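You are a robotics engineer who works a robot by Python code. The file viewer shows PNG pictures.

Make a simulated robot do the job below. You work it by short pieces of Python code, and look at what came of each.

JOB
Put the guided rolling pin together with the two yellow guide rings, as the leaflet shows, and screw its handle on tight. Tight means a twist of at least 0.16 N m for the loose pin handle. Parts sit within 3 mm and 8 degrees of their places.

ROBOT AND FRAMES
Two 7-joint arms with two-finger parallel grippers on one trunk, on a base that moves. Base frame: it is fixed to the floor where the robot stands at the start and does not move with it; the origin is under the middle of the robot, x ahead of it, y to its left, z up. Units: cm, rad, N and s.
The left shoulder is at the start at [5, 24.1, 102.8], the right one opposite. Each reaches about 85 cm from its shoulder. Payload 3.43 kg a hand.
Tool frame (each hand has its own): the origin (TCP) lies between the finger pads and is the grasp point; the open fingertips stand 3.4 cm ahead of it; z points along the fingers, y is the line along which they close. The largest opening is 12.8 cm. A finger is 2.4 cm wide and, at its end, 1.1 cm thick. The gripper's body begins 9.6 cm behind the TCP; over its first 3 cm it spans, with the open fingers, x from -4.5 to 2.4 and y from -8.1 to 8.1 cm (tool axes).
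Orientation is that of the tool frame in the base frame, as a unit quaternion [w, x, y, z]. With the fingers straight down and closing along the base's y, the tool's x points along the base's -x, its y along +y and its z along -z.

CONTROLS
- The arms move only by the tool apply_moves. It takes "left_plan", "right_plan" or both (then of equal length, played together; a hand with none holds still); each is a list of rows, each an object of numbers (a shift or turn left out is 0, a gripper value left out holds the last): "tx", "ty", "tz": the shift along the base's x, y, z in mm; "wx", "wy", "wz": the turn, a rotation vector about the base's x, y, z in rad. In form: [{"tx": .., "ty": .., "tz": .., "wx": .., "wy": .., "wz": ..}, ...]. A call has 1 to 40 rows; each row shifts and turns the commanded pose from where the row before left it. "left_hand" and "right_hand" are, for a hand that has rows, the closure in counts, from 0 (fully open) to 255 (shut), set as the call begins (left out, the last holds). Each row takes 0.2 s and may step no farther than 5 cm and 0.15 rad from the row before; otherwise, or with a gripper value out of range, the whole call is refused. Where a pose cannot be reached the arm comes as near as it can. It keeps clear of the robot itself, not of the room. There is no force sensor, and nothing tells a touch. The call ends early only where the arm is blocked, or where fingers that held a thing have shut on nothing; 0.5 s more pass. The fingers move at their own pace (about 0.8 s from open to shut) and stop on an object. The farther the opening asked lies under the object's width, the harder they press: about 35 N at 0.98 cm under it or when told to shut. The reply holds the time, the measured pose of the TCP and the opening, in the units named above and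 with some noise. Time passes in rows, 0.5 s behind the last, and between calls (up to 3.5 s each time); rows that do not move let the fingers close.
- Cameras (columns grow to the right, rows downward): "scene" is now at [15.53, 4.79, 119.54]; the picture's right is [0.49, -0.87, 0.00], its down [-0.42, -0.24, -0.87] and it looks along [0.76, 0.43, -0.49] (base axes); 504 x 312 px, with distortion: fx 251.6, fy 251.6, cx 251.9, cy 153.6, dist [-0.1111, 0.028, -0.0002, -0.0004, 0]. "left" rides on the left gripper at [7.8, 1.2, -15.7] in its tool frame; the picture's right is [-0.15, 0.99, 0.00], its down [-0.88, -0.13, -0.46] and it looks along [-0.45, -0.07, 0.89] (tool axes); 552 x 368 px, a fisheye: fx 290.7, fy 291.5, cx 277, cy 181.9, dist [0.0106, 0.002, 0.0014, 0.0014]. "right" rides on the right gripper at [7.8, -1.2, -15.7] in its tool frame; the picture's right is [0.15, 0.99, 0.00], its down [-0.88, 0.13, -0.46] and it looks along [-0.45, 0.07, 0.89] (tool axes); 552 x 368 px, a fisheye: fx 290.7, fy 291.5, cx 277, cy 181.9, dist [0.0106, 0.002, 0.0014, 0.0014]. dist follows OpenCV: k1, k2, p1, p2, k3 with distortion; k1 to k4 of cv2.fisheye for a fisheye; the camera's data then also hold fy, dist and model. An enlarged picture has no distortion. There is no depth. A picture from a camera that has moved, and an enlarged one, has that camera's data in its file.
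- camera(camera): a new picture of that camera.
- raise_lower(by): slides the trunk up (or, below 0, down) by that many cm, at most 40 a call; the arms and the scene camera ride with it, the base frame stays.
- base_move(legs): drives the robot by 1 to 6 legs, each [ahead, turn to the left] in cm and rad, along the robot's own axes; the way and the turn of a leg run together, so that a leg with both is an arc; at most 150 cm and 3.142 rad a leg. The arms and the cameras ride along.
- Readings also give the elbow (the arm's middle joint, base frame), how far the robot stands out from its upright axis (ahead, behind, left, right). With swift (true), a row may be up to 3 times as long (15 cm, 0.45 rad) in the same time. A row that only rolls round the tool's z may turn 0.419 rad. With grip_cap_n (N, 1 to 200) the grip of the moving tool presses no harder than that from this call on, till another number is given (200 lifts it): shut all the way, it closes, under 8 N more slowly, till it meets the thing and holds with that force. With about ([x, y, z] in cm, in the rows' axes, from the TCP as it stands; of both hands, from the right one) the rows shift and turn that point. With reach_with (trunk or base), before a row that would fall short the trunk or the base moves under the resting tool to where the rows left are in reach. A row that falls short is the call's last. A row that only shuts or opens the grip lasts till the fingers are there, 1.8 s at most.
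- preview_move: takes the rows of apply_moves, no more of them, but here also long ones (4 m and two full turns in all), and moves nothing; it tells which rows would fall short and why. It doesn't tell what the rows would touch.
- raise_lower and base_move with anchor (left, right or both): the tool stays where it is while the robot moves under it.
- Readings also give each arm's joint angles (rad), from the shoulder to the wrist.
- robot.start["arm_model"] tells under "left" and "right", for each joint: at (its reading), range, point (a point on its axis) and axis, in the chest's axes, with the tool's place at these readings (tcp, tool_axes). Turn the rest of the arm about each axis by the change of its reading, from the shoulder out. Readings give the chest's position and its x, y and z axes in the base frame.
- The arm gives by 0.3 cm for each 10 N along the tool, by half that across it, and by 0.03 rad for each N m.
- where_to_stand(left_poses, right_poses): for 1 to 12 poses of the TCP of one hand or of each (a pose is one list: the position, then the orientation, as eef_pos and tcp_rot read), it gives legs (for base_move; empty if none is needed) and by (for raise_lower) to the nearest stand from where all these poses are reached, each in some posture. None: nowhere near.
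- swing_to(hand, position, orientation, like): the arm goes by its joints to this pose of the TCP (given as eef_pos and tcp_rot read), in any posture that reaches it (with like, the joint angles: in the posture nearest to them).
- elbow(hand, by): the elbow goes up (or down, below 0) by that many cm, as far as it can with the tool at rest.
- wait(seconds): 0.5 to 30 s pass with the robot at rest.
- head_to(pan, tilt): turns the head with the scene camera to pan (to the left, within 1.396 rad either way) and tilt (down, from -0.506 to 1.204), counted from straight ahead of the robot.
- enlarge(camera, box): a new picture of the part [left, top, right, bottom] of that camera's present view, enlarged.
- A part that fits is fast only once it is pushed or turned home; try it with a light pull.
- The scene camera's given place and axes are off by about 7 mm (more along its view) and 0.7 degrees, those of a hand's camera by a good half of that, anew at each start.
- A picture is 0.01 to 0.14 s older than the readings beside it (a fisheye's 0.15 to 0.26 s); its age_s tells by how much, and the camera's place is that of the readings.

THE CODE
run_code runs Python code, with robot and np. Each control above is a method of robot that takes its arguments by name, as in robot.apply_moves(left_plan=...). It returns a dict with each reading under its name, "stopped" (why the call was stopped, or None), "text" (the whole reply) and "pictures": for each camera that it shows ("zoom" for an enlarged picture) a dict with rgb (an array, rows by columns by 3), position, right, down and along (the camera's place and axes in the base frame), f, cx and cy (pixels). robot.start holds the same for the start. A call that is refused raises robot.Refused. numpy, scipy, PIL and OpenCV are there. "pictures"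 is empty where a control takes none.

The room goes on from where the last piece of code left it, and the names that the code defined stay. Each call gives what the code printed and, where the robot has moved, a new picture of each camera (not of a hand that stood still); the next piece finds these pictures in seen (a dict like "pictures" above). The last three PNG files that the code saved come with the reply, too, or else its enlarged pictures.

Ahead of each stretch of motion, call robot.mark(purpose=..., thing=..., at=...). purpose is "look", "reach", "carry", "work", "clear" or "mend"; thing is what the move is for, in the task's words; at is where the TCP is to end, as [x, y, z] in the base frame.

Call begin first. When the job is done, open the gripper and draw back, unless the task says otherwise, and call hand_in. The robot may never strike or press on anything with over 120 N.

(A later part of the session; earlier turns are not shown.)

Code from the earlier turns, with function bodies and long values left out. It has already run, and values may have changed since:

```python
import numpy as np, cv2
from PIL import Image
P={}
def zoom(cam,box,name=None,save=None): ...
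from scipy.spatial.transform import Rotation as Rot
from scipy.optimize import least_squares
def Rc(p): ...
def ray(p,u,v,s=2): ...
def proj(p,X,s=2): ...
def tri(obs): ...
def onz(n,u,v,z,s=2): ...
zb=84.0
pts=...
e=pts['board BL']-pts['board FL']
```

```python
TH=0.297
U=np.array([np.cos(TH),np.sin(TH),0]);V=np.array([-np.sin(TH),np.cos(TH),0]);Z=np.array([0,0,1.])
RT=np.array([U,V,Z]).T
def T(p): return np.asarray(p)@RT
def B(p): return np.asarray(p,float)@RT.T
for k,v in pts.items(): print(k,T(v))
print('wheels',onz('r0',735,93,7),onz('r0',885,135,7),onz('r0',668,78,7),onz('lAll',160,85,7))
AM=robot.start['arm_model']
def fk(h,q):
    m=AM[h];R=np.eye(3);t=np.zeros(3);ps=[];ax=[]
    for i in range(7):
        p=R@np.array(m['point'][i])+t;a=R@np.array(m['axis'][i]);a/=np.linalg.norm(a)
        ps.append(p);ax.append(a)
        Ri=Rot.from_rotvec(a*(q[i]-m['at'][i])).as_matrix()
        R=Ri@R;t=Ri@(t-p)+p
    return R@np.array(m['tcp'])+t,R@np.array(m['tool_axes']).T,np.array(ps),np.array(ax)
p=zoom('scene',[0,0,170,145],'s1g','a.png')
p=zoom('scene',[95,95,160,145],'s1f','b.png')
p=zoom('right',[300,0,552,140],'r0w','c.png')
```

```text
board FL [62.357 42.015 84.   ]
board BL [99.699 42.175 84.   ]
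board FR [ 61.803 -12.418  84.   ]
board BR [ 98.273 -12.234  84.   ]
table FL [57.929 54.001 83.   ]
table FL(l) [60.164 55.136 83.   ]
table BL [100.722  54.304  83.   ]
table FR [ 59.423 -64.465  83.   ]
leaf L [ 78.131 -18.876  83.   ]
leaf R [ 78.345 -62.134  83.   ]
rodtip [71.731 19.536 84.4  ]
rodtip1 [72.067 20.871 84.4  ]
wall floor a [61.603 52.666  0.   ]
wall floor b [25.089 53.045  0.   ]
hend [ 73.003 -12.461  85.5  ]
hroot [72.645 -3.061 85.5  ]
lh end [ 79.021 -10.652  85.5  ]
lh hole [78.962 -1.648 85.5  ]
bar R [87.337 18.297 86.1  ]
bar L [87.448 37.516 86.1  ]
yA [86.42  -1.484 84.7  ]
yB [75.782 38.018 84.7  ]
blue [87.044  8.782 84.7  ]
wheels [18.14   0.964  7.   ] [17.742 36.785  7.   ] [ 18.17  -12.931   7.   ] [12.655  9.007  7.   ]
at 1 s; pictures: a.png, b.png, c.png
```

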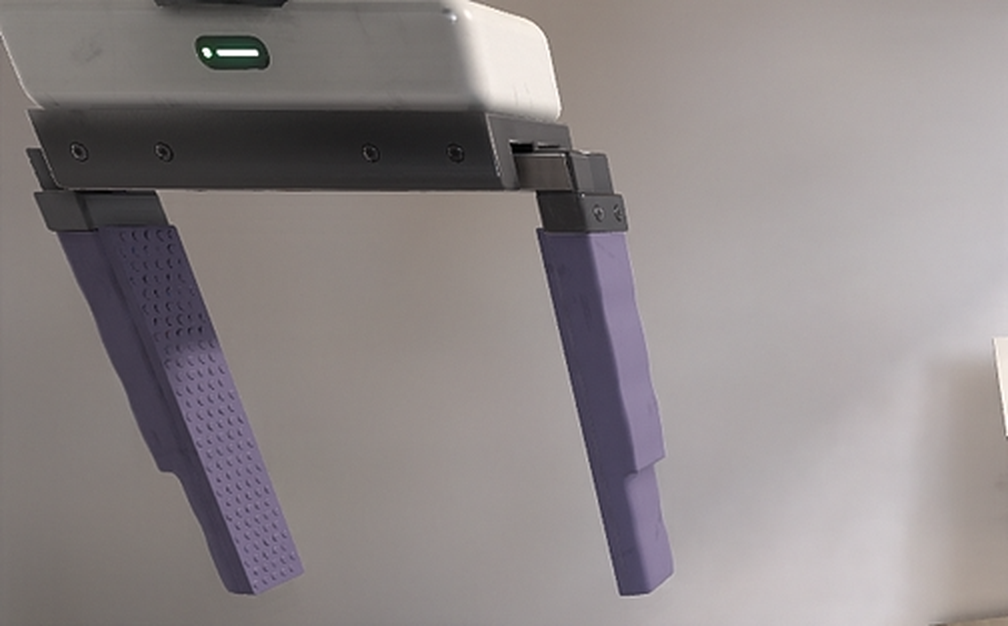

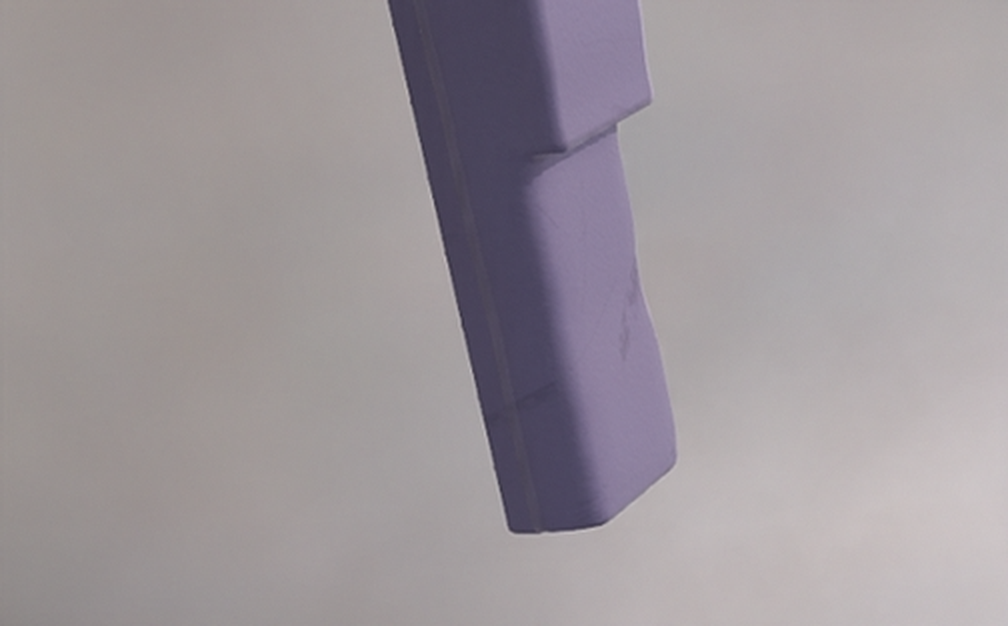

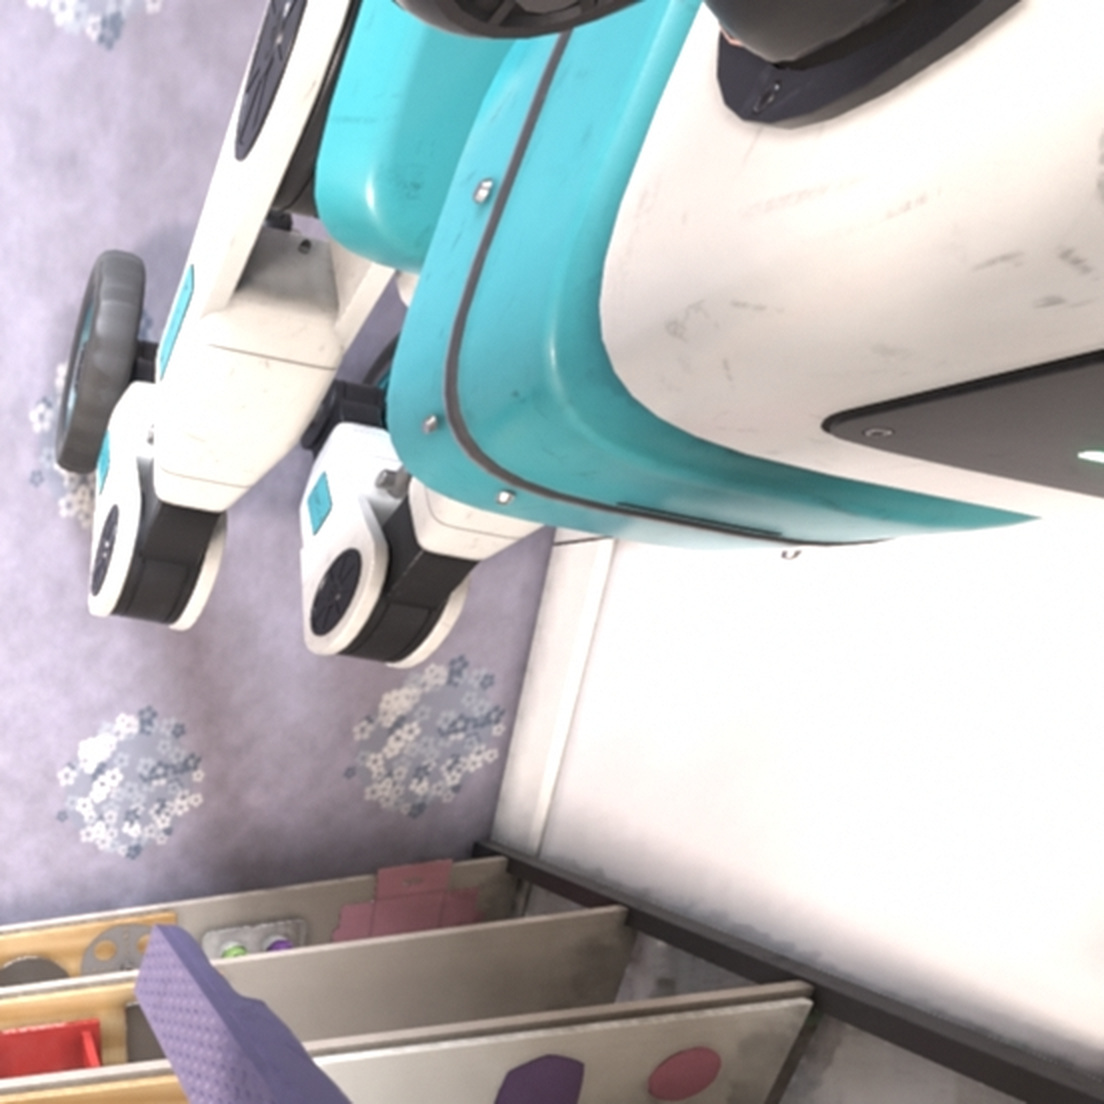

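```python
def nrm(a): a=np.asarray(a,float); return a/np.linalg.norm(a)
def Rzx(z,x):
    z=nrm(z);x=np.asarray(x,float);x=nrm(x-z*(x@z));return np.array([x,np.cross(z,x),z]).T
def Rtool(az,tilt):
    # shelf frame; fingers lean towards azimuth az (deg) by tilt (deg) from straight down, camera on the upper side
    a,t=np.radians([az,tilt]);h=np.array([np.cos(a),np.sin(a),0])
    return Rzx(h*np.sin(t)-Z*np.cos(t),h*np.cos(t)+Z*np.sin(t))
def ik(h,p,R,q0,w=0.02):
    lim=np.array(AM[h]['range'])
    def f(q):
        pp,RR,_,_=fk(h,q); return np.r_[(pp-p)/10,Rot.from_matrix(RR@R.T).as_rotvec()*3,w*(q-q0)]
    s=least_squares(f,np.clip(q0,lim[:,0]+1e-3,lim[:,1]-1e-3),bounds=(lim[:,0],lim[:,1]),max_nfev=60)
    return s.x,np.linalg.norm(s.fun[:6])
def best(h,p,R,ch,n=6):
    lim=np.array(AM[h]['range']);mid=lim.mean(1);half=(lim[:,1]-lim[:,0])/2
    out=[];rng=np.random.default_rng(0)
    def f(q):
        pp,RR,_,_=fk(h,q); return np.r_[(pp+ch-p)/3,Rot.from_matrix(RR@R.T).as_rotvec()*10,0.2*((q-mid)/half)**4]
    for i in range(n):
        q0=np.clip(np.array(AM[h]['at']),lim[:,0]+.01,lim[:,1]-.01) if i==0 else mid+half*rng.uniform(-.7,.7,7)
        s=least_squares(f,q0,bounds=(lim[:,0],lim[:,1]),max_nfev=40)
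        if np.linalg.norm(s.fun[:6])<0.05 and not any(np.abs(s.x-o).max()<0.5 for o in out): out.append(s.x)
    return out
ch=np.array([31,-4.6,119.])
site=np.array([66,-10,93.])
K=[('right','axle',[72.8,-7.6,87.7],Rtool(90,0)),('right','site',site-1.9*Rtool(55,90)[:,2],Rtool(55,90)),
('left','yA',np.array([86.4,-1.4,84.8])-3.4*Rtool(-60,35)[:,2],Rtool(-60,35)),
('left','r1top',site+[0,0,30]-3.4*Rtool(-70,35)[:,2],Rtool(-70,35)),
('left','r1bot',site+[0,0,6]-3.4*Rtool(-70,35)[:,2],Rtool(-70,35)),
('left','bar',[87.4,29,87.7],Rtool(-90,0)),
('left','bartop',site+[0,0,38]-1.5*Rtool(-70,90)[:,2],Rtool(-70,90)),
('left','barbot',site+[0,0,13]-1.5*Rtool(-70,90)[:,2],Rtool(-70,90)),
('left','yB',np.array([75.8,38,84.6])-3.4*Rtool(-30,22)[:,2],Rtool(-30,22)),
('left','lh',[79,-6,87.7],Rtool(-90,0)),
('left','ax',site+[0,0,34],Rtool(-90,0))]
for h,n,p,R in K:
    print(n)
    for q in best(h,np.array(p),R,ch,4): print('   ',q,'elbow',fk(h,q)[2][3]+ch)
```

```text
axle
site
    [-0.46   0.694 -0.337  2.236 -1.007  0.326 -1.738] elbow [ 26.929 -48.031  96.427]
    [ 2.836  2.23   2.566  2.236 -0.05   0.188 -2.604] elbow [ 31.623 -52.548  99.563]
yA
    [ 1.905  0.351 -2.487  1.617  2.241 -0.202  2.793] elbow [ 64.416  29.037 127.178]
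    [ 1.212  0.622 -1.456  1.62  -1.825  0.879 -0.07 ] elbow [ 60.752  35.968 109.966]
r1top
    [ 2.795  0.44  -2.053  1.891  2.712 -0.884  3.002] elbow [ 46.652  31.113 145.778]
r1bot
    [ 2.605  0.103 -2.46   2.285  2.692 -0.002  2.845] elbow [ 53.178  21.444 144.813]
bar
    [ 1.446  0.762 -1.614  1.185  1.535 -1.417  1.998] elbow [ 59.606  39.475 115.946]
    [ 1.777 -0.282  2.243  1.183  1.112  1.106 -2.292] elbow [ 65.828  12.391 123.979]
    [ 1.737 -0.31   2.16   1.184 -1.949 -1.15   0.827] elbow [ 65.803  11.648 122.893]
bartop
    [ 2.532  0.867 -2.05   2.42   2.693  0.236  2.652] elbow [ 49.012  42.    136.03 ]
    [ 2.017  0.935 -1.503  2.42   0.749 -0.301 -1.834] elbow [ 53.997  43.269 127.761]
barbot
    [-0.094  0.119 -0.308  2.402  1.149 -1.03   2.424] elbow [35.006 22.584 88.101]
    [ 0.925  0.93  -1.464  2.402 -0.564 -0.229 -1.57 ] elbow [ 52.203  43.168 107.046]
yB
    [ 0.143  1.466 -0.363  1.842  1.503 -1.015  2.896] elbow [ 38.414  50.268 115.358]
    [ 0.687  1.521 -0.958  1.843 -1.592  0.946 -0.24 ] elbow [ 38.903  50.393 117.267]
    [-0.025  1.354 -0.106  1.843 -1.719  1.133 -0.258] elbow [ 37.821  49.74  112.072]
    [ 1.819 -0.117  2.131  1.843 -1.353 -1.236  0.848] elbow [ 66.301  17.597 125.584]
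lh
    [ 1.517  0.11  -1.748  1.323  1.564 -1.38   2.788] elbow [ 66.968  20.96  116.985]
ax
    [ 2.487 -0.015 -1.728  1.2    2.485 -1.76   2.8  ] elbow [ 55.102  17.086 143.38 ]
at 1 s; pictures: none, as the robot has not moved
```

```python
robot.mark(purpose='reach',thing='the pin axle with its fixed handle',at=list(B([72.8,-7.6,87.7])))
r=robot.raise_lower(by=16)
print(r['text'])
```

```text
time_s: 3.9
left_eef_pos: [51.56, 24.08, 126.08]
left_tcp_rot: [0.0, 0.001, 1.0, 0.0]
left_grip_width: 12.79
left_joint angles: [2.246, 0.463, -1.765, 0.955, 2.011, -2.009, 0.534]
left_elbow: [27.32, 36.0, 136.54]
right_eef_pos: [31.51, -32.94, 123.64]
right_tcp_rot: [0.0, 0.001, 1.0, 0.0]
right_grip_width: 12.8
right_joint angles: [0.108, 2.388, 0.358, 1.848, -0.649, 1.698, -2.69]
right_elbow: [4.24, -44.97, 141.54]
trunk travel left (down, up): [-35.9, 4.2]
robot x, y, heading: [0.11, 0.09, 0.002]
stands out: [56.3, 28.0, 42.8, 52.2]
chest position: [-0.01, -0.08, 118.7]
chest axes: [[1.0, 0.0, -0.0001], [0.0, 1.0, 0.0], [0.0001, 0.0, 1.0]]
head pan, tilt: [0.002, 0.45]
at 4 s; pictures: scene, right, left
```

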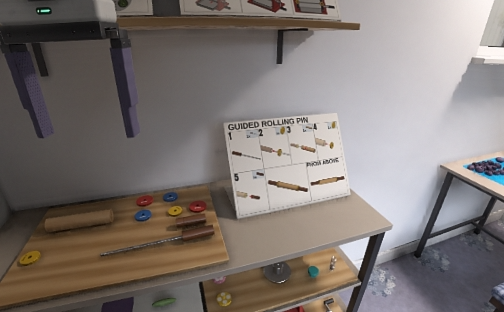

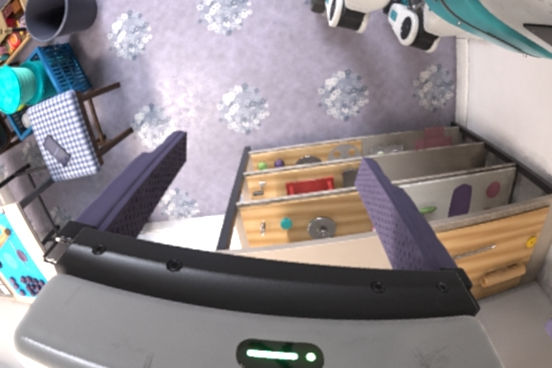

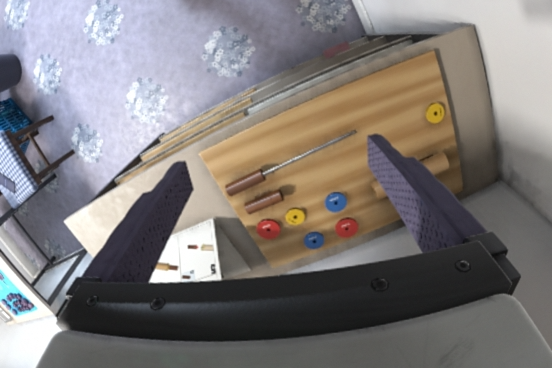

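```python
P['s2']=seen['scene'];P['l2']=seen['left'];P['r2']=seen['right']
p=zoom('scene',[230,0,380,80],'s2sh','a.png')
p=zoom('scene',[90,180,230,265],'s2A','b.png')
p=zoom('scene',[10,195,125,270],'s2B')
p=zoom('left',[215,115,370,260],'l2A','c.png')
p=zoom('left',[360,90,460,210],'l2B')
p=zoom('right',[450,225,552,300],'r2B')
for n in ['s2','l2','r2']: print({a:b for a,b in P[n].items() if a in('position','right','down','along')})
```

```text
{'position': array([ 16.94,   0.02, 136.05]), 'right': array([ 0.003, -1.   ,  0.   ]), 'down': array([-0.436, -0.001, -0.9  ]), 'along': array([ 0.9  ,  0.002, -0.436])}
{'position': array([ 43.96,  25.23, 141.81]), 'right': array([ 0.146,  0.989, -0.001]), 'down': array([ 0.881, -0.13 ,  0.454]), 'along': array([ 0.449, -0.067, -0.891])}
{'position': array([ 23.82, -34.27, 139.46]), 'right': array([-0.146,  0.989,  0.   ]), 'down': array([0.881, 0.13 , 0.455]), 'along': array([ 0.45 ,  0.067, -0.89 ])}
at 4 s; pictures: a.png, b.png, c.png
```

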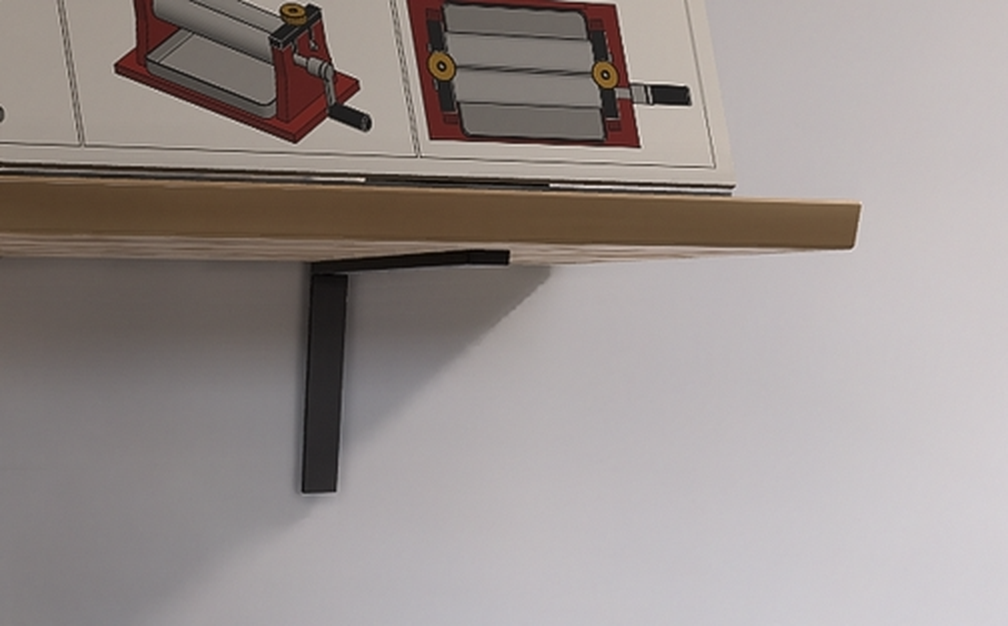

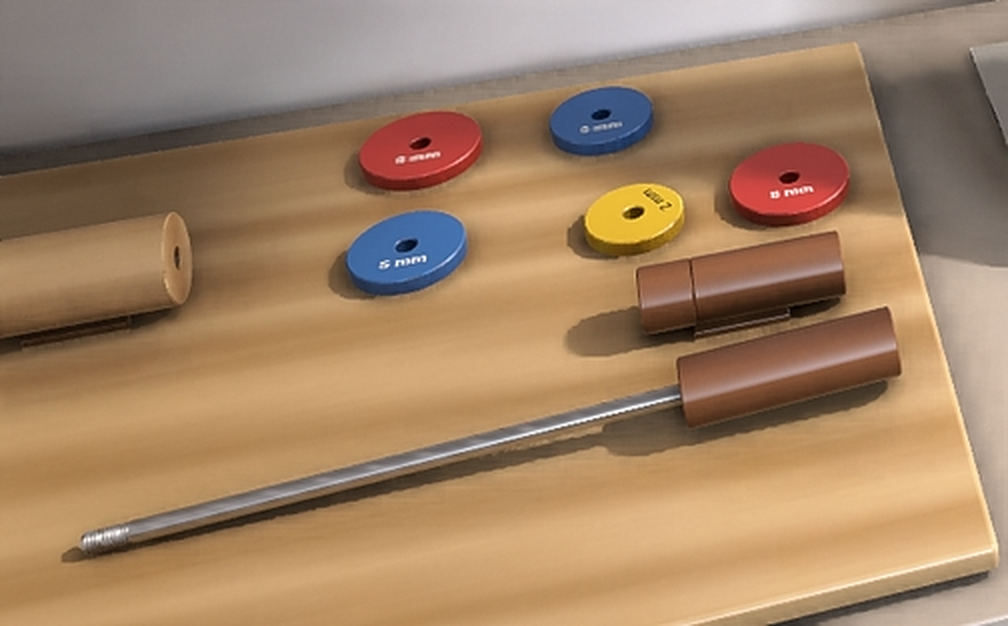

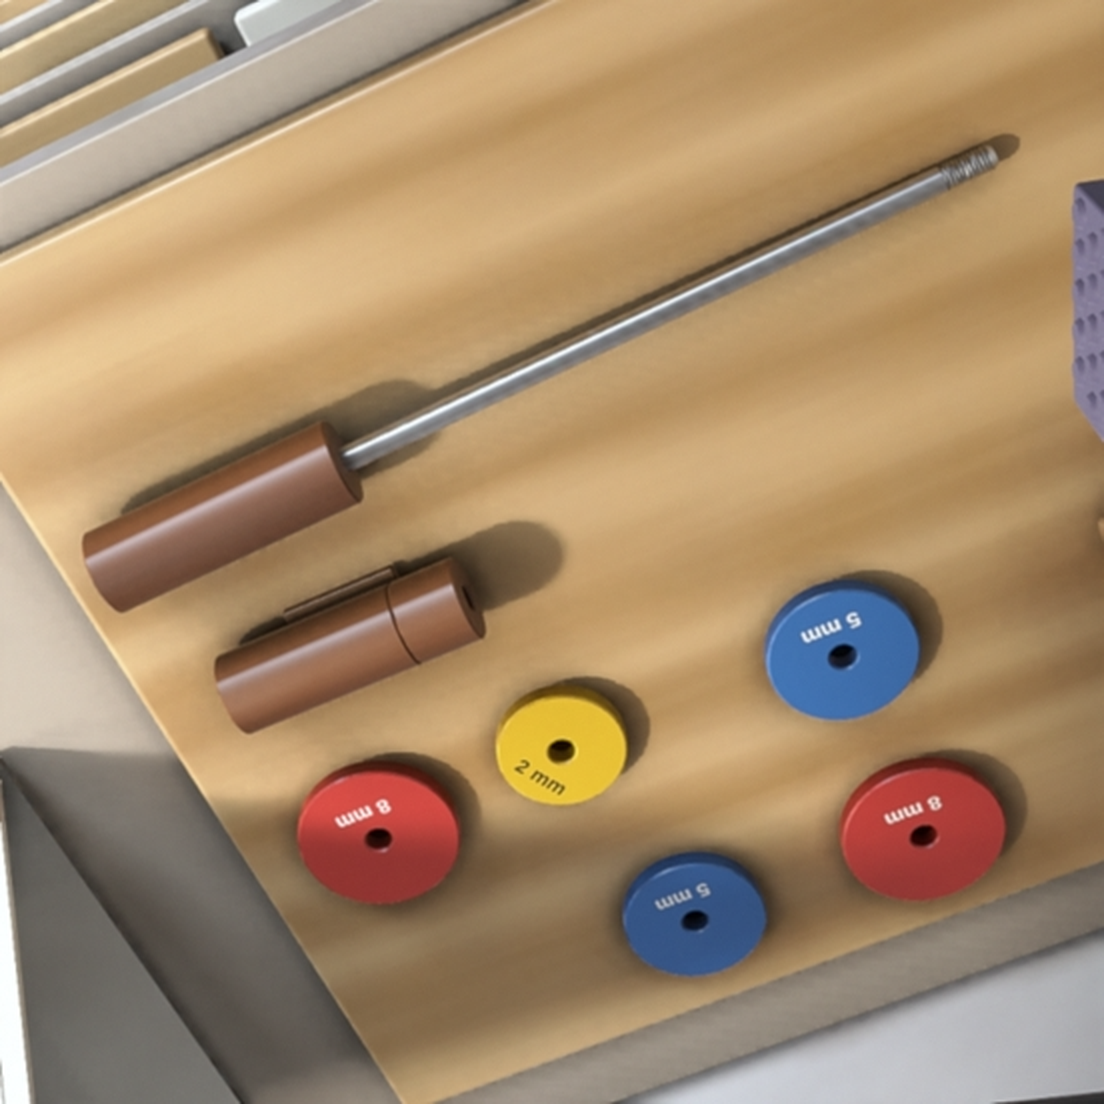

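```python
def onplane(n,u,v,N,d0,s=2):
    c,d=ray(P[n],u,v,s); return c+d*(d0-c@N)/(d@N)
X,e=tri([('s2sh',320,491),('s1',281.5,14,1)]);print('bracket bottom',T(X),e)
for uw in (100,102):
    a=onplane('s2sh',312,263,U,uw); print('bracket top at wall',T(a))
    b=onplane('s2sh',467,251,V,a@V); print('bracket front',T(b))
    c=onplane('s2sh',553,267,U,uw); print('shelf back right',T(c))
    d=onplane('s2sh',855,248,V,c@V); print('shelf front right bottom',T(d),'top',T(onplane('s2sh',861,205,V,c@V)))
    print('left bracket',T(onplane('s2',44,76,U,uw,1)))
for n,o in dict(yA=[('lA',666,739),('l2A',561,750)],blue=[('lA',968,648),('l2A',843,656)]).items(): X,e=tri(o);print(n,T(X),e)
for n,o in dict(yA=(561,750),blue=(843,656),red=(378,838),blue2=(694,920),red2=(923,835),tip=(997,155)).items(): print(n,T(onz('l2A',*o,84.7)))
print(T(onplane('s2',222,123,V,-18.9,1)))
```

```text
bracket bottom [100.573 -40.566 126.588] [0.041 0.041]
bracket top at wall [100.    -39.271 137.621]
bracket front [ 83.145 -39.271 137.785]
shelf back right [100.    -53.034 137.502]
shelf front right bottom [ 76.418 -53.034 137.835] top [ 76.506 -53.034 139.358]
left bracket [100.     31.827 127.066]
bracket top at wall [102.    -40.09  137.659]
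bracket front [ 84.743 -40.09  137.827]
shelf back right [102.    -54.182 137.536]
shelf front right bottom [ 77.856 -54.182 137.878] top [ 77.945 -54.182 139.437]
left bracket [102.     32.704 126.851]
yA [85.005 -1.01  86.268] [0.013 0.013]
blue [85.543  8.869 86.338] [0.014 0.014]
yA [86.005 -1.369 84.7  ]
blue [86.609  8.784 84.7  ]
red [86.646 -8.762 84.7  ]
blue2 [94.866  0.02  84.7  ]
red2 [94.83   8.797 84.7  ]
tip [72.139 18.929 84.7  ]
[ 97.476 -18.9   108.067]
at 4 s; pictures: none, as the robot has not moved
```

```python
def swivel_scan(h,p,R,ch,sg6,angs=range(-90,91,15)):
    # elbow angle: 0 = outwards, +90 = up
    m=AM[h];S=np.array(m['point'][1]);E0=np.array(m['point'][3]);W0=np.array(m['point'][5])
    a=np.linalg.norm(E0-S);b=np.linalg.norm(W0-E0)
    W=np.array(p)-ch-23.6*R[:,2];d=np.linalg.norm(W-S);n=(W-S)/d
    if d>a+b: print('  too far',d);return
    l=(a*a-b*b+d*d)/(2*d);rr=np.sqrt(a*a-l*l)
    up=nrm(Z-n*n[2]);out=np.cross(up,n)*(1 if h=='left' else -1)
    sg=1 if h=='left' else -1
    res={}
    for an in angs:
        E=S+n*l+rr*(out*np.cos(np.radians(an))+up*np.sin(np.radians(an)))
        q=np.array([1.3+an/100,0.5,-sg*(1.57+np.radians(an)),1.5,0,0,0])
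        def f(x):
            ps=fk(h,np.r_[x,0,0,0])[2];return np.r_[ps[3]-E,ps[5]-W]
        q[:4]=least_squares(f,q[:4],max_nfev=30).x
        _,R0,_,ax=fk(h,q)
        Fm=np.array([np.cross(ax[5],ax[4]),ax[5],ax[4]]).T
        e=Rot.from_matrix(Fm.T@R@R0.T@Fm).as_euler('ZYZ')
        if sg6<0: e=np.array([e[0]+np.pi,-e[1],e[2]+np.pi])
        e[2]*=np.sign(ax[6]@ax[4])
        q[4:]=(e+np.pi)%(2*np.pi)-np.pi
        lim=np.array(m['range']);mg=np.minimum(q-lim[:,0],lim[:,1]-q)
        print('   %4d'%an,np.round(q,2),'m %.2f j%d'%(mg.min(),mg.argmin()+1),'E',np.round(E+ch))
        res[an]=q
    return res
ch=np.array([26.5,-7.1,118.8]);site=np.array([64,-11,94.])
K=[('right','axle',[72.8,-7.6,87.7],Rtool(90,0),1),('right','site',site-1.9*Rtool(50,90)[:,2],Rtool(50,90),1),
('left','yA',np.array([86.2,-1.4,84.8])-3.4*Rtool(-85,35)[:,2],Rtool(-85,35),-1),
('left','r1top',site+[0,0,30]-3.4*Rtool(-85,35)[:,2],Rtool(-85,35),-1),
('left','r1bot',site+[0,0,6]-3.4*Rtool(-85,35)[:,2],Rtool(-85,35),-1),
('left','bar',[87.4,26,87.7],Rtool(-90,0),-1),
('left','bartop',site+[0,0,37]-1.5*Rtool(-85,90)[:,2],Rtool(-85,90),-1),
('left','barbot',site+[0,0,13]-1.5*Rtool(-85,90)[:,2],Rtool(-85,90),-1),
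('left','yB',np.array([75.8,38,84.6])-3.4*Rtool(-40,22)[:,2],Rtool(-40,22),-1),
('left','lh',[79,-6,87.7],Rtool(-90,0),-1),
('left','ax',site+[0,0,34],Rtool(-100,0),-1)]
for h,n,p,R,s6 in K:
    print(n);swivel_scan(h,p,R,ch,s6,range(-75,61,27))
```

```text
axle
    -75 [ 0.72 -0.18 -0.59  1.46 -2.84  2.13 -0.84] m -0.12 j6 E [ 53. -25.  97.]
    -48 [ 0.93  0.05 -0.93  1.46 -2.34  1.96 -0.54] m 0.04 j6 E [ 57. -31. 101.]
    -21 [ 1.21  0.18 -1.33  1.46 -1.95  1.7  -0.36] m 0.31 j6 E [ 61. -35. 108.]
      6 [ 1.52  0.19  4.54  1.46 -1.6   1.39 -0.3 ] m -1.98 j3 E [ 62. -35. 117.]
     33 [ 1.81  0.08  4.14  1.46 -1.23  1.07 -0.35] m -1.58 j3 E [ 62. -32. 125.]
     60 [ 2.03 -0.13  3.79  1.46 -0.75  0.8  -0.56] m -1.22 j3 E [ 60. -26. 131.]
site
    -75 [-0.5   0.25 -0.16  2.26 -1.65  0.6  -1.3 ] m 0.25 j4 E [ 19. -39.  91.]
    -48 [-0.36  0.65 -0.44  2.26 -1.42  0.17 -1.35] m 0.25 j4 E [ 24. -49.  95.]
    -21 [ 0.03  0.98 -0.94  2.26  1.51  0.27  2.19] m 0.25 j4 E [ 33. -56. 100.]
      6 [0.83 1.06 4.42 2.26 1.68 0.7  2.21] m -1.86 j3 E [ 44. -57. 107.]
     33 [1.4  0.8  3.74 2.26 1.81 1.12 2.31] m -1.17 j3 E [ 53. -53. 113.]
     60 [1.62 0.42 3.4  2.26 1.97 1.54 2.44] m -0.83 j3 E [ 60. -43. 118.]
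yA
    -75 [ 0.85  0.09 -0.27  1.05  0.85 -1.66  1.97] m 0.35 j6 E [ 56.  19. 100.]
    -48 [ 0.96  0.29 -0.7   1.05  1.26 -1.45  2.09] m 0.56 j6 E [ 57.  25. 103.]
    -21 [ 1.16  0.43 -1.18  1.05  1.66 -1.21  2.11] m 0.79 j6 E [ 58.  28. 108.]
      6 [ 1.42  0.46 -1.7   1.05  2.1  -0.99  2.03] m 0.76 j5 E [ 60.  29. 114.]
     33 [ 1.65  0.37 -2.21  1.05  2.65 -0.82  1.81] m 0.21 j5 E [ 61.  27. 120.]
     60 [ 1.81  0.2  -2.66  1.05 -3.   -0.78  1.48] m -0.13 j5 E [ 62.  22. 124.]
r1top
    -75 [ 1.44 -0.19 -0.23  1.7   1.33 -2.33 -3.06] m -0.33 j6 E [ 62.  11. 117.]
    -48 [ 1.57  0.13 -0.55  1.7   1.65 -1.98 -3.03] m -0.03 j7 E [ 62.  20. 120.]
    -21 [ 1.81  0.39 -0.93  1.7   1.94 -1.63 -3.11] m -0.11 j7 E [ 60.  27. 127.]
      6 [ 2.17  0.53 -1.41  1.7   2.27 -1.32  2.99] m 0.01 j7 E [ 54.  31. 135.]
     33 [ 2.56  0.49 -1.93  1.7   2.69 -1.1   2.69] m 0.18 j5 E [ 47.  30. 142.]
     60 [ 2.88  0.3  -2.37  1.7  -3.09 -1.03  2.29] m -0.23 j5 E [ 41.  25. 147.]
r1bot
    -75 [ 0.69 -0.02 -0.44  2.1   0.98 -2.11  2.86] m -0.10 j6 E [53. 16. 96.]
    -48 [ 0.91  0.32 -0.72  2.1   1.27 -1.74  3.04] m -0.04 j7 E [ 56.  25. 102.]
    -21 [ 1.27  0.57 -1.12  2.1   1.49 -1.33  3.12] m -0.12 j7 E [ 58.  32. 111.]
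      6 [ 1.75  0.64 -1.65  2.1   1.73 -0.92  3.1 ] m -0.10 j7 E [ 57.  34. 123.]
     33 [ 2.2   0.51 -2.15  2.1   2.12 -0.53  2.89] m 0.12 j7 E [ 55.  31. 134.]
     60 [ 2.51  0.23 -2.51  2.1  -3.07 -0.31  1.95] m -0.21 j5 E [ 51.  23. 142.]
bar
    -75 [ 1.01  0.24 -0.16  0.86  0.27 -1.86  1.53] m 0.15 j6 E [ 58.  24. 105.]
    -48 [ 1.09  0.42 -0.61  0.86  0.74 -1.76  1.7 ] m 0.24 j6 E [ 58.  29. 107.]
    -21 [ 1.26  0.55 -1.12  0.86  1.18 -1.6   1.82] m 0.40 j6 E [ 58.  32. 111.]
      6 [ 1.48  0.58 -1.67  0.86  1.61 -1.41  1.85] m 0.60 j6 E [ 58.  32. 116.]
     33 [ 1.69  0.51 -2.21  0.86  2.05 -1.22  1.8 ] m 0.36 j3 E [ 59.  31. 121.]
     60 [ 1.82  0.36 -2.7   0.86  2.54 -1.07  1.66] m -0.13 j3 E [ 60.  27. 124.]
bartop
    -75 [ 0.93  0.15 -0.19  2.14  1.5  -1.32  3.08] m -0.08 j7 E [ 57.  21. 102.]
    -48 [ 1.08  0.53 -0.48  2.14  1.73 -0.9   3.06] m -0.06 j7 E [ 56.  32. 107.]
    -21 [ 1.42  0.84 -0.94  2.14  2.12 -0.51  2.84] m 0.17 j7 E [ 53.  39. 117.]
      6 [ 2.05  0.95 -1.69  2.14 -3.03 -0.3   1.85] m -0.16 j5 E [ 49.  41. 128.]
     33 [ 2.62  0.76 -2.36  2.14 -2.04 -0.56  1.02] m 0.21 j3 E [ 44.  37. 138.]
     60 [ 2.89  0.42 -2.75  2.14 -1.69 -0.97  0.85] m -0.19 j3 E [ 41.  29. 146.]
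barbot
    -75 [ 0.19  0.21 -0.23  2.15  1.56 -1.2   2.33] m 0.37 j4 E [39. 23. 89.]
    -48 [ 0.36  0.59 -0.54  2.15  1.81 -0.78  2.27] m 0.37 j4 E [42. 33. 95.]
    -21 [ 0.74  0.88 -1.04  2.15  2.33 -0.41  1.91] m 0.37 j4 E [ 47.  40. 104.]
      6 [ 1.41  0.94 -1.81  2.15 -2.61 -0.34  0.72] m 0.25 j5 E [ 51.  41. 115.]
     33 [ 1.92  0.72 -2.43  2.15 -1.9  -0.68  0.17] m 0.13 j3 E [ 55.  36. 126.]
     60 [ 2.16  0.37 -2.8   2.15 -1.62 -1.09  0.07] m -0.23 j3 E [ 57.  27. 133.]
yB
    -75 [ 0.43  0.52  0.4   1.54  0.67 -1.93  2.18] m 0.07 j6 E [44. 33. 95.]
    -48 [ 0.33  0.83  0.11  1.54  1.06 -1.68  2.4 ] m 0.33 j6 E [ 40.  40. 100.]
    -21 [ 0.37  1.15 -0.27  1.54  1.39 -1.37  2.51] m 0.49 j7 E [ 38.  45. 107.]
      6 [ 1.17  1.38 -1.39  1.54  1.73 -1.04  2.52] m 0.49 j7 E [ 39.  47. 116.]
     33 [ 2.23  1.2  -2.77  1.54  2.17 -0.73  2.36] m -0.20 j3 E [ 42.  46. 125.]
     60 [ 2.33  0.88 -3.2   1.54  2.88 -0.53  1.9 ] m -0.63 j3 E [ 47.  41. 131.]
lh
    -75 [ 0.87 -0.21 -0.51  1.15  0.29 -2.    2.18] m 0.01 j6 E [ 56.  10. 101.]
    -48 [ 1.03 -0.02 -0.89  1.15  0.76 -1.87  2.42] m 0.14 j6 E [ 59.  15. 104.]
    -21 [ 1.26  0.1  -1.3   1.15  1.19 -1.65  2.57] m 0.36 j6 E [ 61.  18. 110.]
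      6 [ 1.51  0.11 -1.73  1.15  1.58 -1.4   2.62] m 0.39 j7 E [ 62.  19. 117.]
     33 [ 1.74  0.02 -2.14  1.15  1.99 -1.14  2.56] m 0.42 j3 E [ 62.  16. 123.]
     60 [ 1.92 -0.15 -2.53  1.15  2.48 -0.94  2.37] m 0.03 j3 E [ 61.  11. 128.]
ax
    -75 [ 1.72 -0.57 -0.13  1.11  0.56 -2.75  2.47] m -0.74 j6 E [ 57.   0. 125.]
    -48 [ 1.8  -0.34 -0.5   1.11  1.25 -2.55  2.8 ] m -0.54 j6 E [ 59.   6. 127.]
    -21 [ 1.96 -0.15 -0.86  1.11  1.68 -2.3   2.84] m -0.29 j6 E [ 59.  11. 131.]
      6 [ 2.17 -0.03 -1.25  1.11  2.03 -2.06  2.75] m -0.05 j6 E [ 57.  14. 137.]
     33 [ 2.41 -0.   -1.65  1.11  2.37 -1.86  2.59] m 0.15 j6 E [ 52.  15. 142.]
     60 [ 2.64 -0.07 -2.05  1.11  2.73 -1.72  2.38] m 0.13 j5 E [ 47.  13. 145.]
at 4 s; pictures: none, as the robot has not moved
```

```python
last=r
def q2R(q): return Rot.from_quat([q[1],q[2],q[3],q[0]]).as_matrix()
def R2q(R): q=Rot.from_matrix(R).as_quat(); return [float(q[3]),float(q[0]),float(q[1]),float(q[2])]
def meas(h,r=None):
    r=r or last; return np.array(r[h+'_eef_pos'],float),q2R(r[h+'_tcp_rot'])
def row(p0,R0,p1,R1):
    d=(np.array(p1)-p0)*10;w=Rot.from_matrix(R1@R0.T).as_rotvec()
    return dict(tx=float(d[0]),ty=float(d[1]),tz=float(d[2]),wx=float(w[0]),wy=float(w[1]),wz=float(w[2]))
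pR=np.array([46.3,0.2,99]);RR=Rtool(90,0)
pS=np.array([64-26.5,-11+7.8,94])-1.9*Rtool(50,90)[:,2]
x=robot.preview_move(right_plan=[row(*meas('right'),pR,RR),row(pR,RR,pS,Rtool(50,90))]);print(x['text'],x.keys())
pL=np.array([59.5,17,99]);RL=Rtool(-85,35)
x=robot.preview_move(left_plan=[row(*meas('left'),pL,RL)]);print(x['text'])
c0=np.array([0,0,118.75])
qs=swivel_scan('left',pL,RL,c0,1,[-20,0,20,40,60])
q0=np.array(last['left_joint angles'])
for an in (20,):
  for s in np.linspace(0,1,9):
    p,R,ps,_=fk('left',q0+(qs[an]-q0)*s);print(an,s,T(p+c0),T(ps[5]+c0))
qs2=swivel_scan('right',pR,RR,c0,1,[-20,0,20])
```

```text
right hand would fall short: row 1, 2 (row 1: joint 1, 2 at its end (1 is at the shoulder); short by 15.5 cm and 0.559 rad; another posture of the arm reaches the last pose; with reach_with the robot looks for a place from which the rows are in reach) dict_keys(['stopped', 'text', 'right hand would fall short', 'pictures'])
every row is in reach
    -20 [ 1.34  0.63 -1.14  1.13 -1.34  1.44 -1.04] m 0.57 j6 E [ 31.  41. 114.]
      0 [ 1.56  0.67 -1.57  1.13 -1.03  1.26 -1.12] m 0.74 j6 E [ 30.  42. 119.]
     20 [ 1.79  0.63 -2.    1.13 -0.69  1.12 -1.25] m 0.56 j3 E [ 31.  41. 124.]
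     40 [ 1.96  0.52 -2.4   1.13 -0.31  1.03 -1.44] m 0.17 j3 E [ 31.  38. 128.]
     60 [ 2.07  0.37 -2.74  1.13  0.1   1.01 -1.66] m -0.18 j3 E [ 31.  35. 131.]
20 0.0 [ 56.406   8.024 126.216] [ 56.431   8.027 149.816]
20 0.125 [ 68.52    8.258 124.863] [ 58.461   8.18  146.212]
20 0.25 [ 78.501   8.75  127.532] [ 60.229   8.43  142.465]
20 0.375 [ 84.28    6.812 131.953] [ 61.72    8.779 138.596]
20 0.5 [ 85.243   1.565 134.446] [ 62.923   9.23  134.631]
20 0.625 [ 82.006  -5.215 131.82 ] [ 63.829   9.786 130.595]
20 0.75 [ 75.942  -9.888 123.218] [ 64.428  10.447 126.514]
20 0.875 [ 68.709  -8.958 110.835] [ 64.716  11.214 122.416]
20 1.0 [61.871 -1.155 98.998] [ 64.69   12.085 118.329]
    -20 [ 1.4   0.14 -1.23  1.46 -1.78  1.86 -0.31] m 0.14 j6 E [ 36. -27. 114.]
      0 [ 1.63  0.19  4.75  1.46 -1.52  1.63 -0.29] m -2.19 j3 E [ 36. -28. 121.]
     20 [ 1.86  0.16  4.45  1.46 -1.26  1.4  -0.34] m -1.88 j3 E [ 35. -27. 127.]
at 4 s; pictures: scene
```

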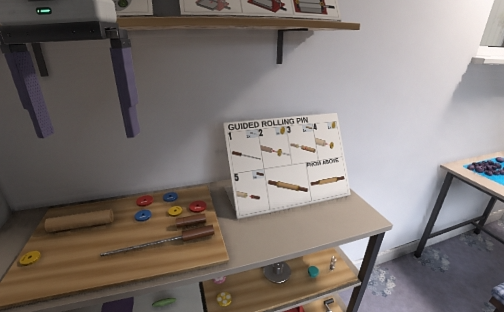

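```python
off=np.array([26.6,-7.7,0]);site=np.array([64,-11,93.])
def ringpose(c,az,t): R=Rtool(az,t); return np.array(c)-3.4*R[:,2],R
def sidepose(c,az,d=1.5): R=Rtool(az,90); return np.array(c)-d*R[:,2],R
seq=[(pL+off,Rtool(-90,35)),ringpose([86.2,-1.4,84.8],-90,35),ringpose(site+[10,5,30],-93,35),ringpose(site+[0,0,30],-95,35),ringpose(site+[0,0,6],-95,35),ringpose(site+[0,6,12],-95,35),
(np.array([87.4,26,96]),Rtool(-90,0)),(np.array([87.4,26,87.7]),Rtool(-90,0)),(np.array([80,22,100]),Rtool(-90,15)),sidepose(site+[0,0,37],-95),sidepose(site+[0,0,13],-95),sidepose(site+[0,10,13],-95),
ringpose([75.8,38,94],-60,15),ringpose([75.8,38,84.6],-60,15),ringpose(site+[0,0,30],-95,15)]
def prev(h,seq,off=0):
    c=meas(h);rows=[]
    for p,R in seq: rows.append(row(c[0],c[1],p-off,R));c=(p-off,R)
    return robot.preview_move(**{h+'_plan':rows})['text']
print(prev('left',seq,off))
seq2=[(pL+off,Rtool(-90,35)),ringpose(site+[0,0,30],-95,15),(np.array([79,-6,97]),Rtool(-90,0)),(np.array([79,-6,87.7]),Rtool(-90,0)),(np.array([77,2,100]),Rtool(-90,15)),sidepose(site+[0,0,34],-85),sidepose(site+[0,0,33],-130),sidepose(site+[3,8,36],-130),(site+[0,0,42],Rtool(-100,0)),(site+[0,0,34],Rtool(-100,0))]
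print(prev('left',seq2,off))
```

```text
every row is in reach
every row is in reach
at 4 s; pictures: scene
```

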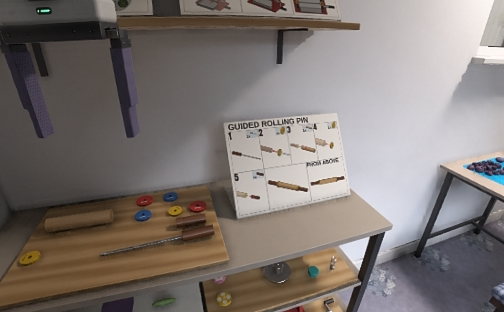

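```python
from scipy.interpolate import PchipInterpolator
from scipy.spatial.transform import Slerp
cmd={'left':(np.array([51.6,24.09,126.15]),q2R([0,0,1,0])),'right':(np.array([31.5,-33,123.7]),q2R([0,0,1,0]))}
LOG=[]
def W(p,R): return B(p),RT@R      # shelf frame -> base frame
def cnt(w): return int(round(255*(1-w/12.8)))
def pathlen(ps):
    return np.array([max(np.linalg.norm(b[0]-a[0])/5,Rot.from_matrix(b[1]@a[1].T).magnitude()/0.15,1e-4) for a,b in zip(ps[:-1],ps[1:])])
def sample(ps,n,ease=0.25):
    L=np.r_[0,np.cumsum(pathlen(ps))];L/=L[-1]
    t=(np.arange(n)+0.5)/n; v=np.minimum(1,np.minimum(t,1-t)/ease) if ease>0 else np.ones(n)
    s=np.clip(np.cumsum(v)/v.sum(),0,1)
    pos=PchipInterpolator(L,np.array([T(p[0]) for p in ps]))(s);rs=Slerp(L,Rot.from_matrix([p[1] for p in ps]))(s).as_matrix()
    return [(B(p),R) for p,R in zip(pos,rs)]
def torows(c,poses):
    rows=[]
    for p in poses: rows.append(row(c[0],c[1],p[0],p[1]));c=p
    return rows
def okrows(rows): return all(np.linalg.norm([r['tx'],r['ty'],r['tz']])<49.5 and np.linalg.norm([r['wx'],r['wy'],r['wz']])<0.149 for r in rows)
def status(hs=('left','right')):
    print('t',last['time_s'],'stopped',last['stopped'],'chest',T(last['chest position']))
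    for h in hs:
        p,R=meas(h);print(h,'tcp',T(p),'err',T(p-cmd[h][0]),T(Rot.from_matrix(R@cmd[h][1].T).as_rotvec()),'grip',last[h+'_grip_width'],'\n   q',last[h+'_joint angles'],'elbow',T(last[h+'_elbow']))
    for k in last:
        if k not in robot.start: print(k,last[k])
def go(left=None,right=None,lh=None,rh=None,speed=0.6,n=None,ease=0.25,dry=False,quiet=False,**kw):
    global last
    wp={h:[cmd[h]]+list(w) for h,w in(('left',left),('right',right)) if w}
    if n is None: n=max(2,int(np.ceil(max(pathlen(w).sum() for w in wp.values())/speed)))
    while True:
        poses={h:sample(w,n,ease) for h,w in wp.items()};rows={h:torows(cmd[h],poses[h]) for h in wp}
        if all(okrows(r) for r in rows.values()):break
        n+=1
    assert n<=40,n
    a={h+'_plan':rows[h] for h in wp}
    if dry: print(n,robot.preview_move(**a)['text']);return poses
    if lh is not None:a['left_hand']=lh
    if rh is not None:a['right_hand']=rh
    last=robot.apply_moves(**a,**kw);LOG.append(last)
    for h in wp: cmd[h]=poses[h][-1]
    if not quiet or last['stopped']: status(wp.keys())
    return last['stopped'] is None
robot.mark(purpose='reach',thing='the first yellow guide ring',at=[59.5,17,99])
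ok=go(left=[(pL,Rtool(-90,35))],lh=cnt(6.4))
if ok:
    robot.mark(purpose='reach',thing='the pin axle with its fixed handle',at=list(pR))
    last=robot.swing_to(hand='right',position=list(pR),orientation=R2q(RR),like=[1.55,0.18,-1.43,1.46,-1.6,1.7,-0.3])
    cmd['right']=(pR,RR);status()
```

```text
t 7.9 stopped None chest [  0.031   0.032 118.72 ]
left tcp [61.671 -1.159 99.15 ] err [-0.199 -0.002  0.15 ] [0.003 0.002 0.   ] grip 6.36 
   q [1.719, 0.609, -1.887, 1.044, 2.388, -1.236, 1.827] elbow [ 41.609  29.411 122.23 ]
left joints allow a turn about the tool's z of [4.887, -1.396]
Traceback (most recent call last):
  File "code16", line 48, in <module>
    last=robot.swing_to(hand='right',position=list(pR),orientation=R2q(RR),like=[1.55,0.18,-1.43,1.46,-1.6,1.7,-0.3])
Refused: it found no way there; nothing moved
at 8 s; pictures: scene, left
```

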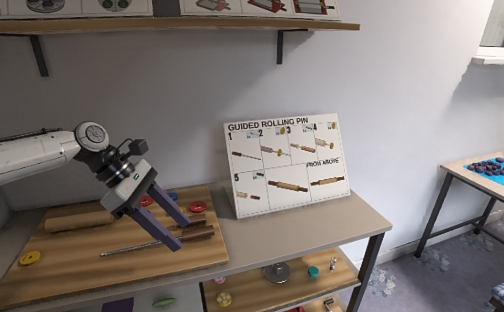

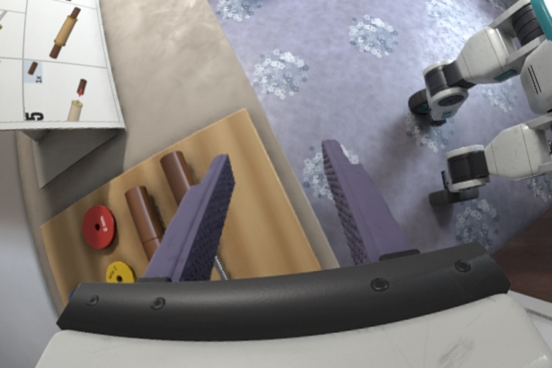

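```python
P['l3']=seen['left'];P['s3']=seen['scene'];R3=last
for via in ([33,-33,102],[32,-38,102],[31,-42,104],[38,-38,102],[40,-30,100]):
    print(via,prev('right',[(np.array(via,float),Rtool(150,0)),(pR,RR),(pR-[0,0,11.3],RR),(pR-[0,0,4],RR),(pS,Rtool(50,90))]))
p=zoom('scene',[70,115,200,255],'s3g','a.png')
p=zoom('left',[30,100,260,295],'l3A','b.png')
```

```text
[33, -33, 102] right hand would fall short: row 2, 3, 4, 5 (row 2: joint 1, 2 at its end (1 is at the shoulder); short by 13.5 cm and 0.384 rad; another posture of the arm reaches the last pose; with reach_with the robot looks for a place from which the rows are in reach)
[32, -38, 102] right hand would fall short: row 2, 3, 4, 5 (row 2: joint 1, 2 at its end (1 is at the shoulder); short by 13.4 cm and 0.332 rad; another posture of the arm reaches the last pose; with reach_with the robot looks for a place from which the rows are in reach)
[31, -42, 104] right hand would fall short: row 2, 3, 4, 5 (row 2: joint 1, 2 at its end (1 is at the shoulder); short by 13.4 cm and 0.314 rad; another posture of the arm reaches the last pose; with reach_with the robot looks for a place from which the rows are in reach)
[38, -38, 102] right hand would fall short: row 2, 3, 4, 5 (row 2: joint 1, 2 at its end (1 is at the shoulder); short by 13.7 cm and 0.367 rad; another posture of the arm reaches the last pose; with reach_with the robot looks for a place from which the rows are in reach)
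[40, -30, 100] right hand would fall short: row 2, 3, 4, 5 (row 2: joint 1, 2 at its end (1 is at the shoulder); short by 13.8 cm and 0.471 rad; another posture of the arm reaches the last pose; with reach_with the robot looks for a place from which the rows are in reach)
at 8 s; pictures: scene, a.png, b.png
```

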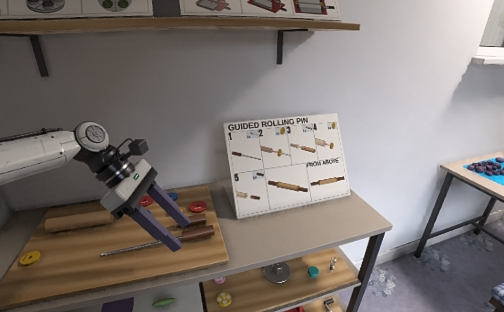

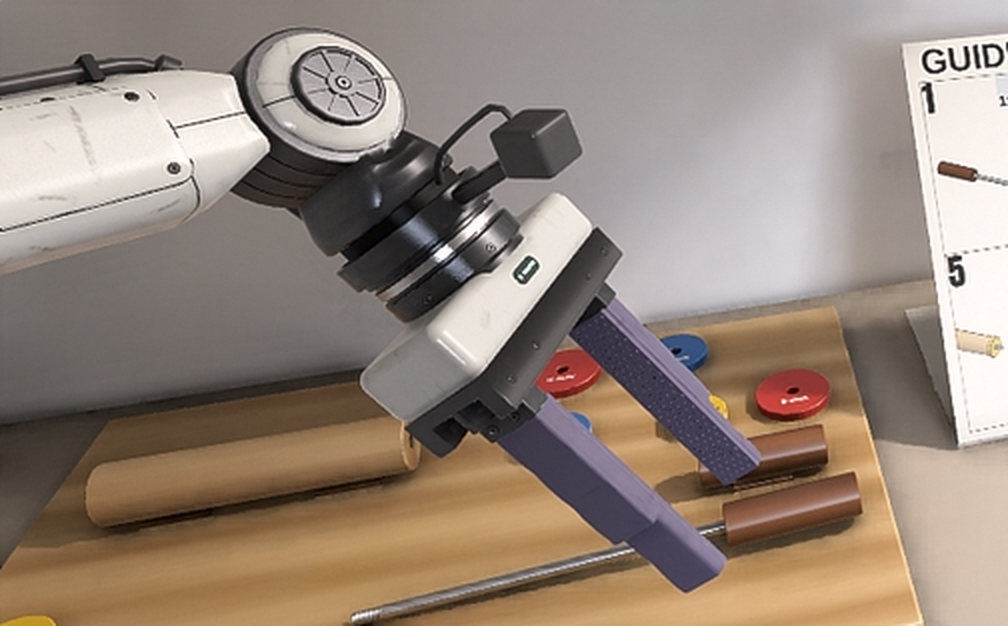

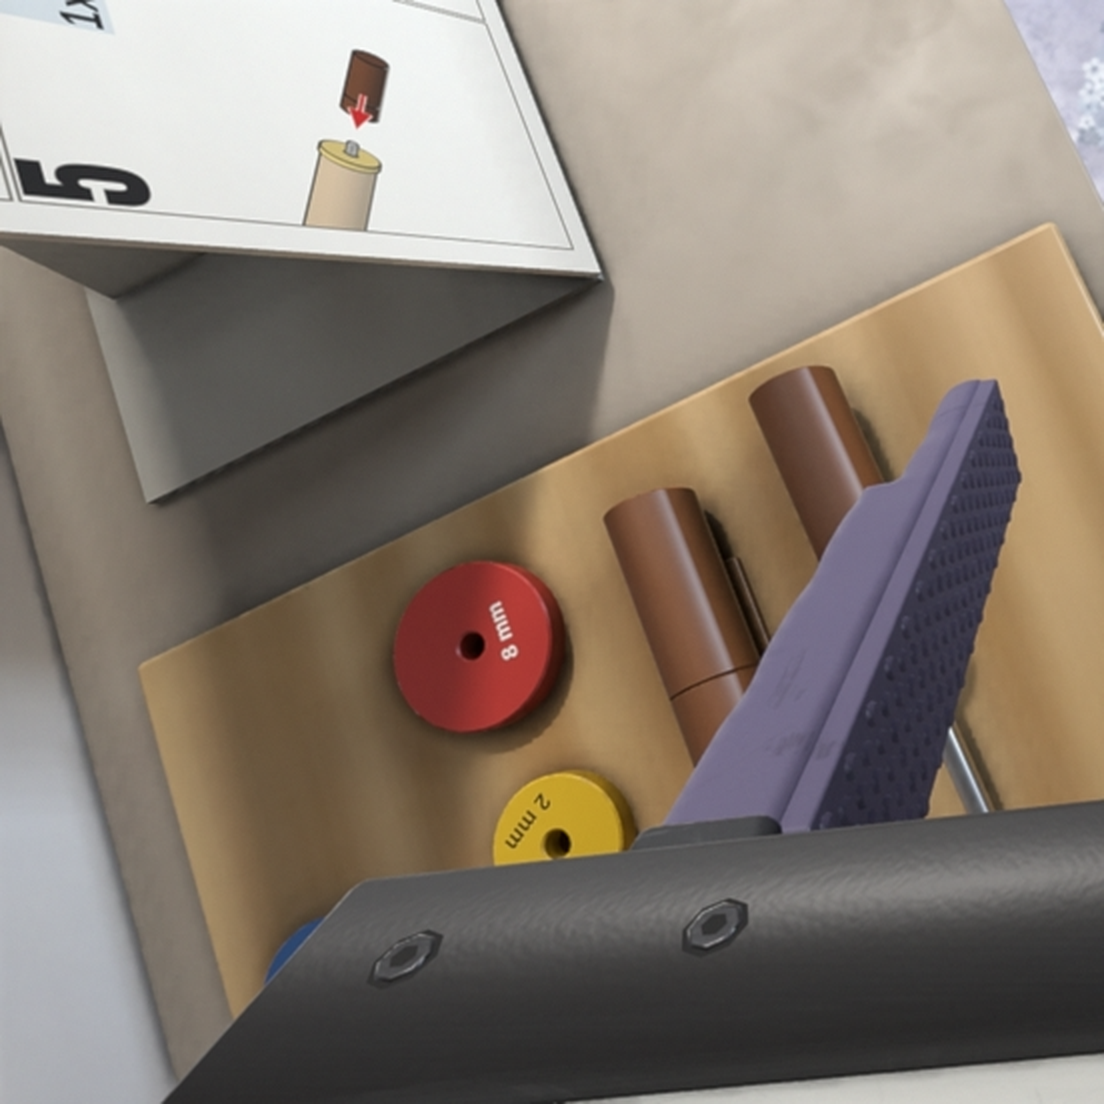

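```python
import io,contextlib
q0=np.array(last['right_joint angles'])
def devi(h,q0,q1,c):
    ps=np.array([fk(h,q0+(q1-q0)*s)[0]+c for s in np.linspace(0,1,25)]);a,b=ps[0],ps[-1]
    t=np.clip((ps-a)@(b-a)/((b-a)@(b-a)),0,1);return np.linalg.norm(ps-a-np.outer(t,b-a),axis=1).max(),ps[:,2].min()
for p,az in (([46.3,0.2,99],90),([45,-8,103],100),([43,-15,106],115),([40,-22,108],130),([37,-28,110],145)):
    with contextlib.redirect_stdout(io.StringIO()): qq=swivel_scan('right',p,Rtool(az,0),c0,1,[-15,0,15])
    for an,q in qq.items():
        q[2]=(q[2]+np.pi)%(2*np.pi)-np.pi
        print(p,an,q,devi('right',q0,q,c0))
```

```text
[46.3, 0.2, 99] -15 [ 1.46   0.159 -1.302  1.462 -1.711  1.807 -0.3  ] (np.float64(19.1240080453228), np.float64(97.98940829129637))
[46.3, 0.2, 99] 0 [ 1.632  0.186 -1.529  1.462 -1.516  1.63  -0.292] (np.float64(17.298547796707766), np.float64(98.99731710639155))
[46.3, 0.2, 99] 15 [ 1.806  0.173 -1.759  1.462 -1.323  1.454 -0.319] (np.float64(15.494417344845585), np.float64(98.99750248880049))
[45, -8, 103] -15 [ 1.501  0.402 -1.233  1.673 -1.605  1.886 -0.49 ] (np.float64(16.29308771327166), np.float64(101.97013629481681))
[45, -8, 103] 0 [ 1.706  0.441 -1.497  1.673 -1.435  1.689 -0.5  ] (np.float64(14.729398768158486), np.float64(102.95589785325029))
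[45, -8, 103] 15 [ 1.917  0.429 -1.765  1.673 -1.263  1.496 -0.544] (np.float64(13.164633613445766), np.float64(102.99755103118171))
[43, -15, 106] -15 [ 1.539  0.615 -1.179  1.822 -1.501  1.939 -0.792] (np.float64(14.268542597004966), np.float64(104.93138266606707))
[43, -15, 106] 0 [ 1.786  0.662 -1.492  1.822 -1.352  1.731 -0.823] (np.float64(12.990889030285166), np.float64(105.77274948291094))
[43, -15, 106] 15 [ 2.041  0.646 -1.813  1.822 -1.198  1.531 -0.885] (np.float64(11.694536860558904), np.float64(105.96961311162796))
[40, -22, 108] -15 [ 1.57   0.849 -1.136  1.958 -1.397  1.972 -1.125] (np.float64(12.680252773412798), np.float64(107.1134390857356))
[40, -22, 108] 0 [ 1.895  0.899 -1.537  1.958 -1.271  1.757 -1.179] (np.float64(11.85833562866343), np.float64(107.58882809282576))
[40, -22, 108] 15 [ 2.227  0.863 -1.946  1.958 -1.136  1.552 -1.258] (np.float64(10.838794099338353), np.float64(107.75915655314583))
[37, -28, 110] -15 [ 1.636  1.063 -1.128  2.034 -1.301  1.998 -1.494] (np.float64(11.522528730966707), np.float64(109.20378405029473))
[37, -28, 110] 0 [ 2.099  1.1   -1.682  2.034 -1.192  1.784 -1.569] (np.float64(11.276362504320472), np.float64(109.2526436626865))
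[37, -28, 110] 15 [ 2.519  1.019 -2.194  2.034 -1.07   1.579 -1.666] (np.float64(10.465968629438914), np.float64(109.26625743161836))
at 8 s; pictures: none, as the robot has not moved
```

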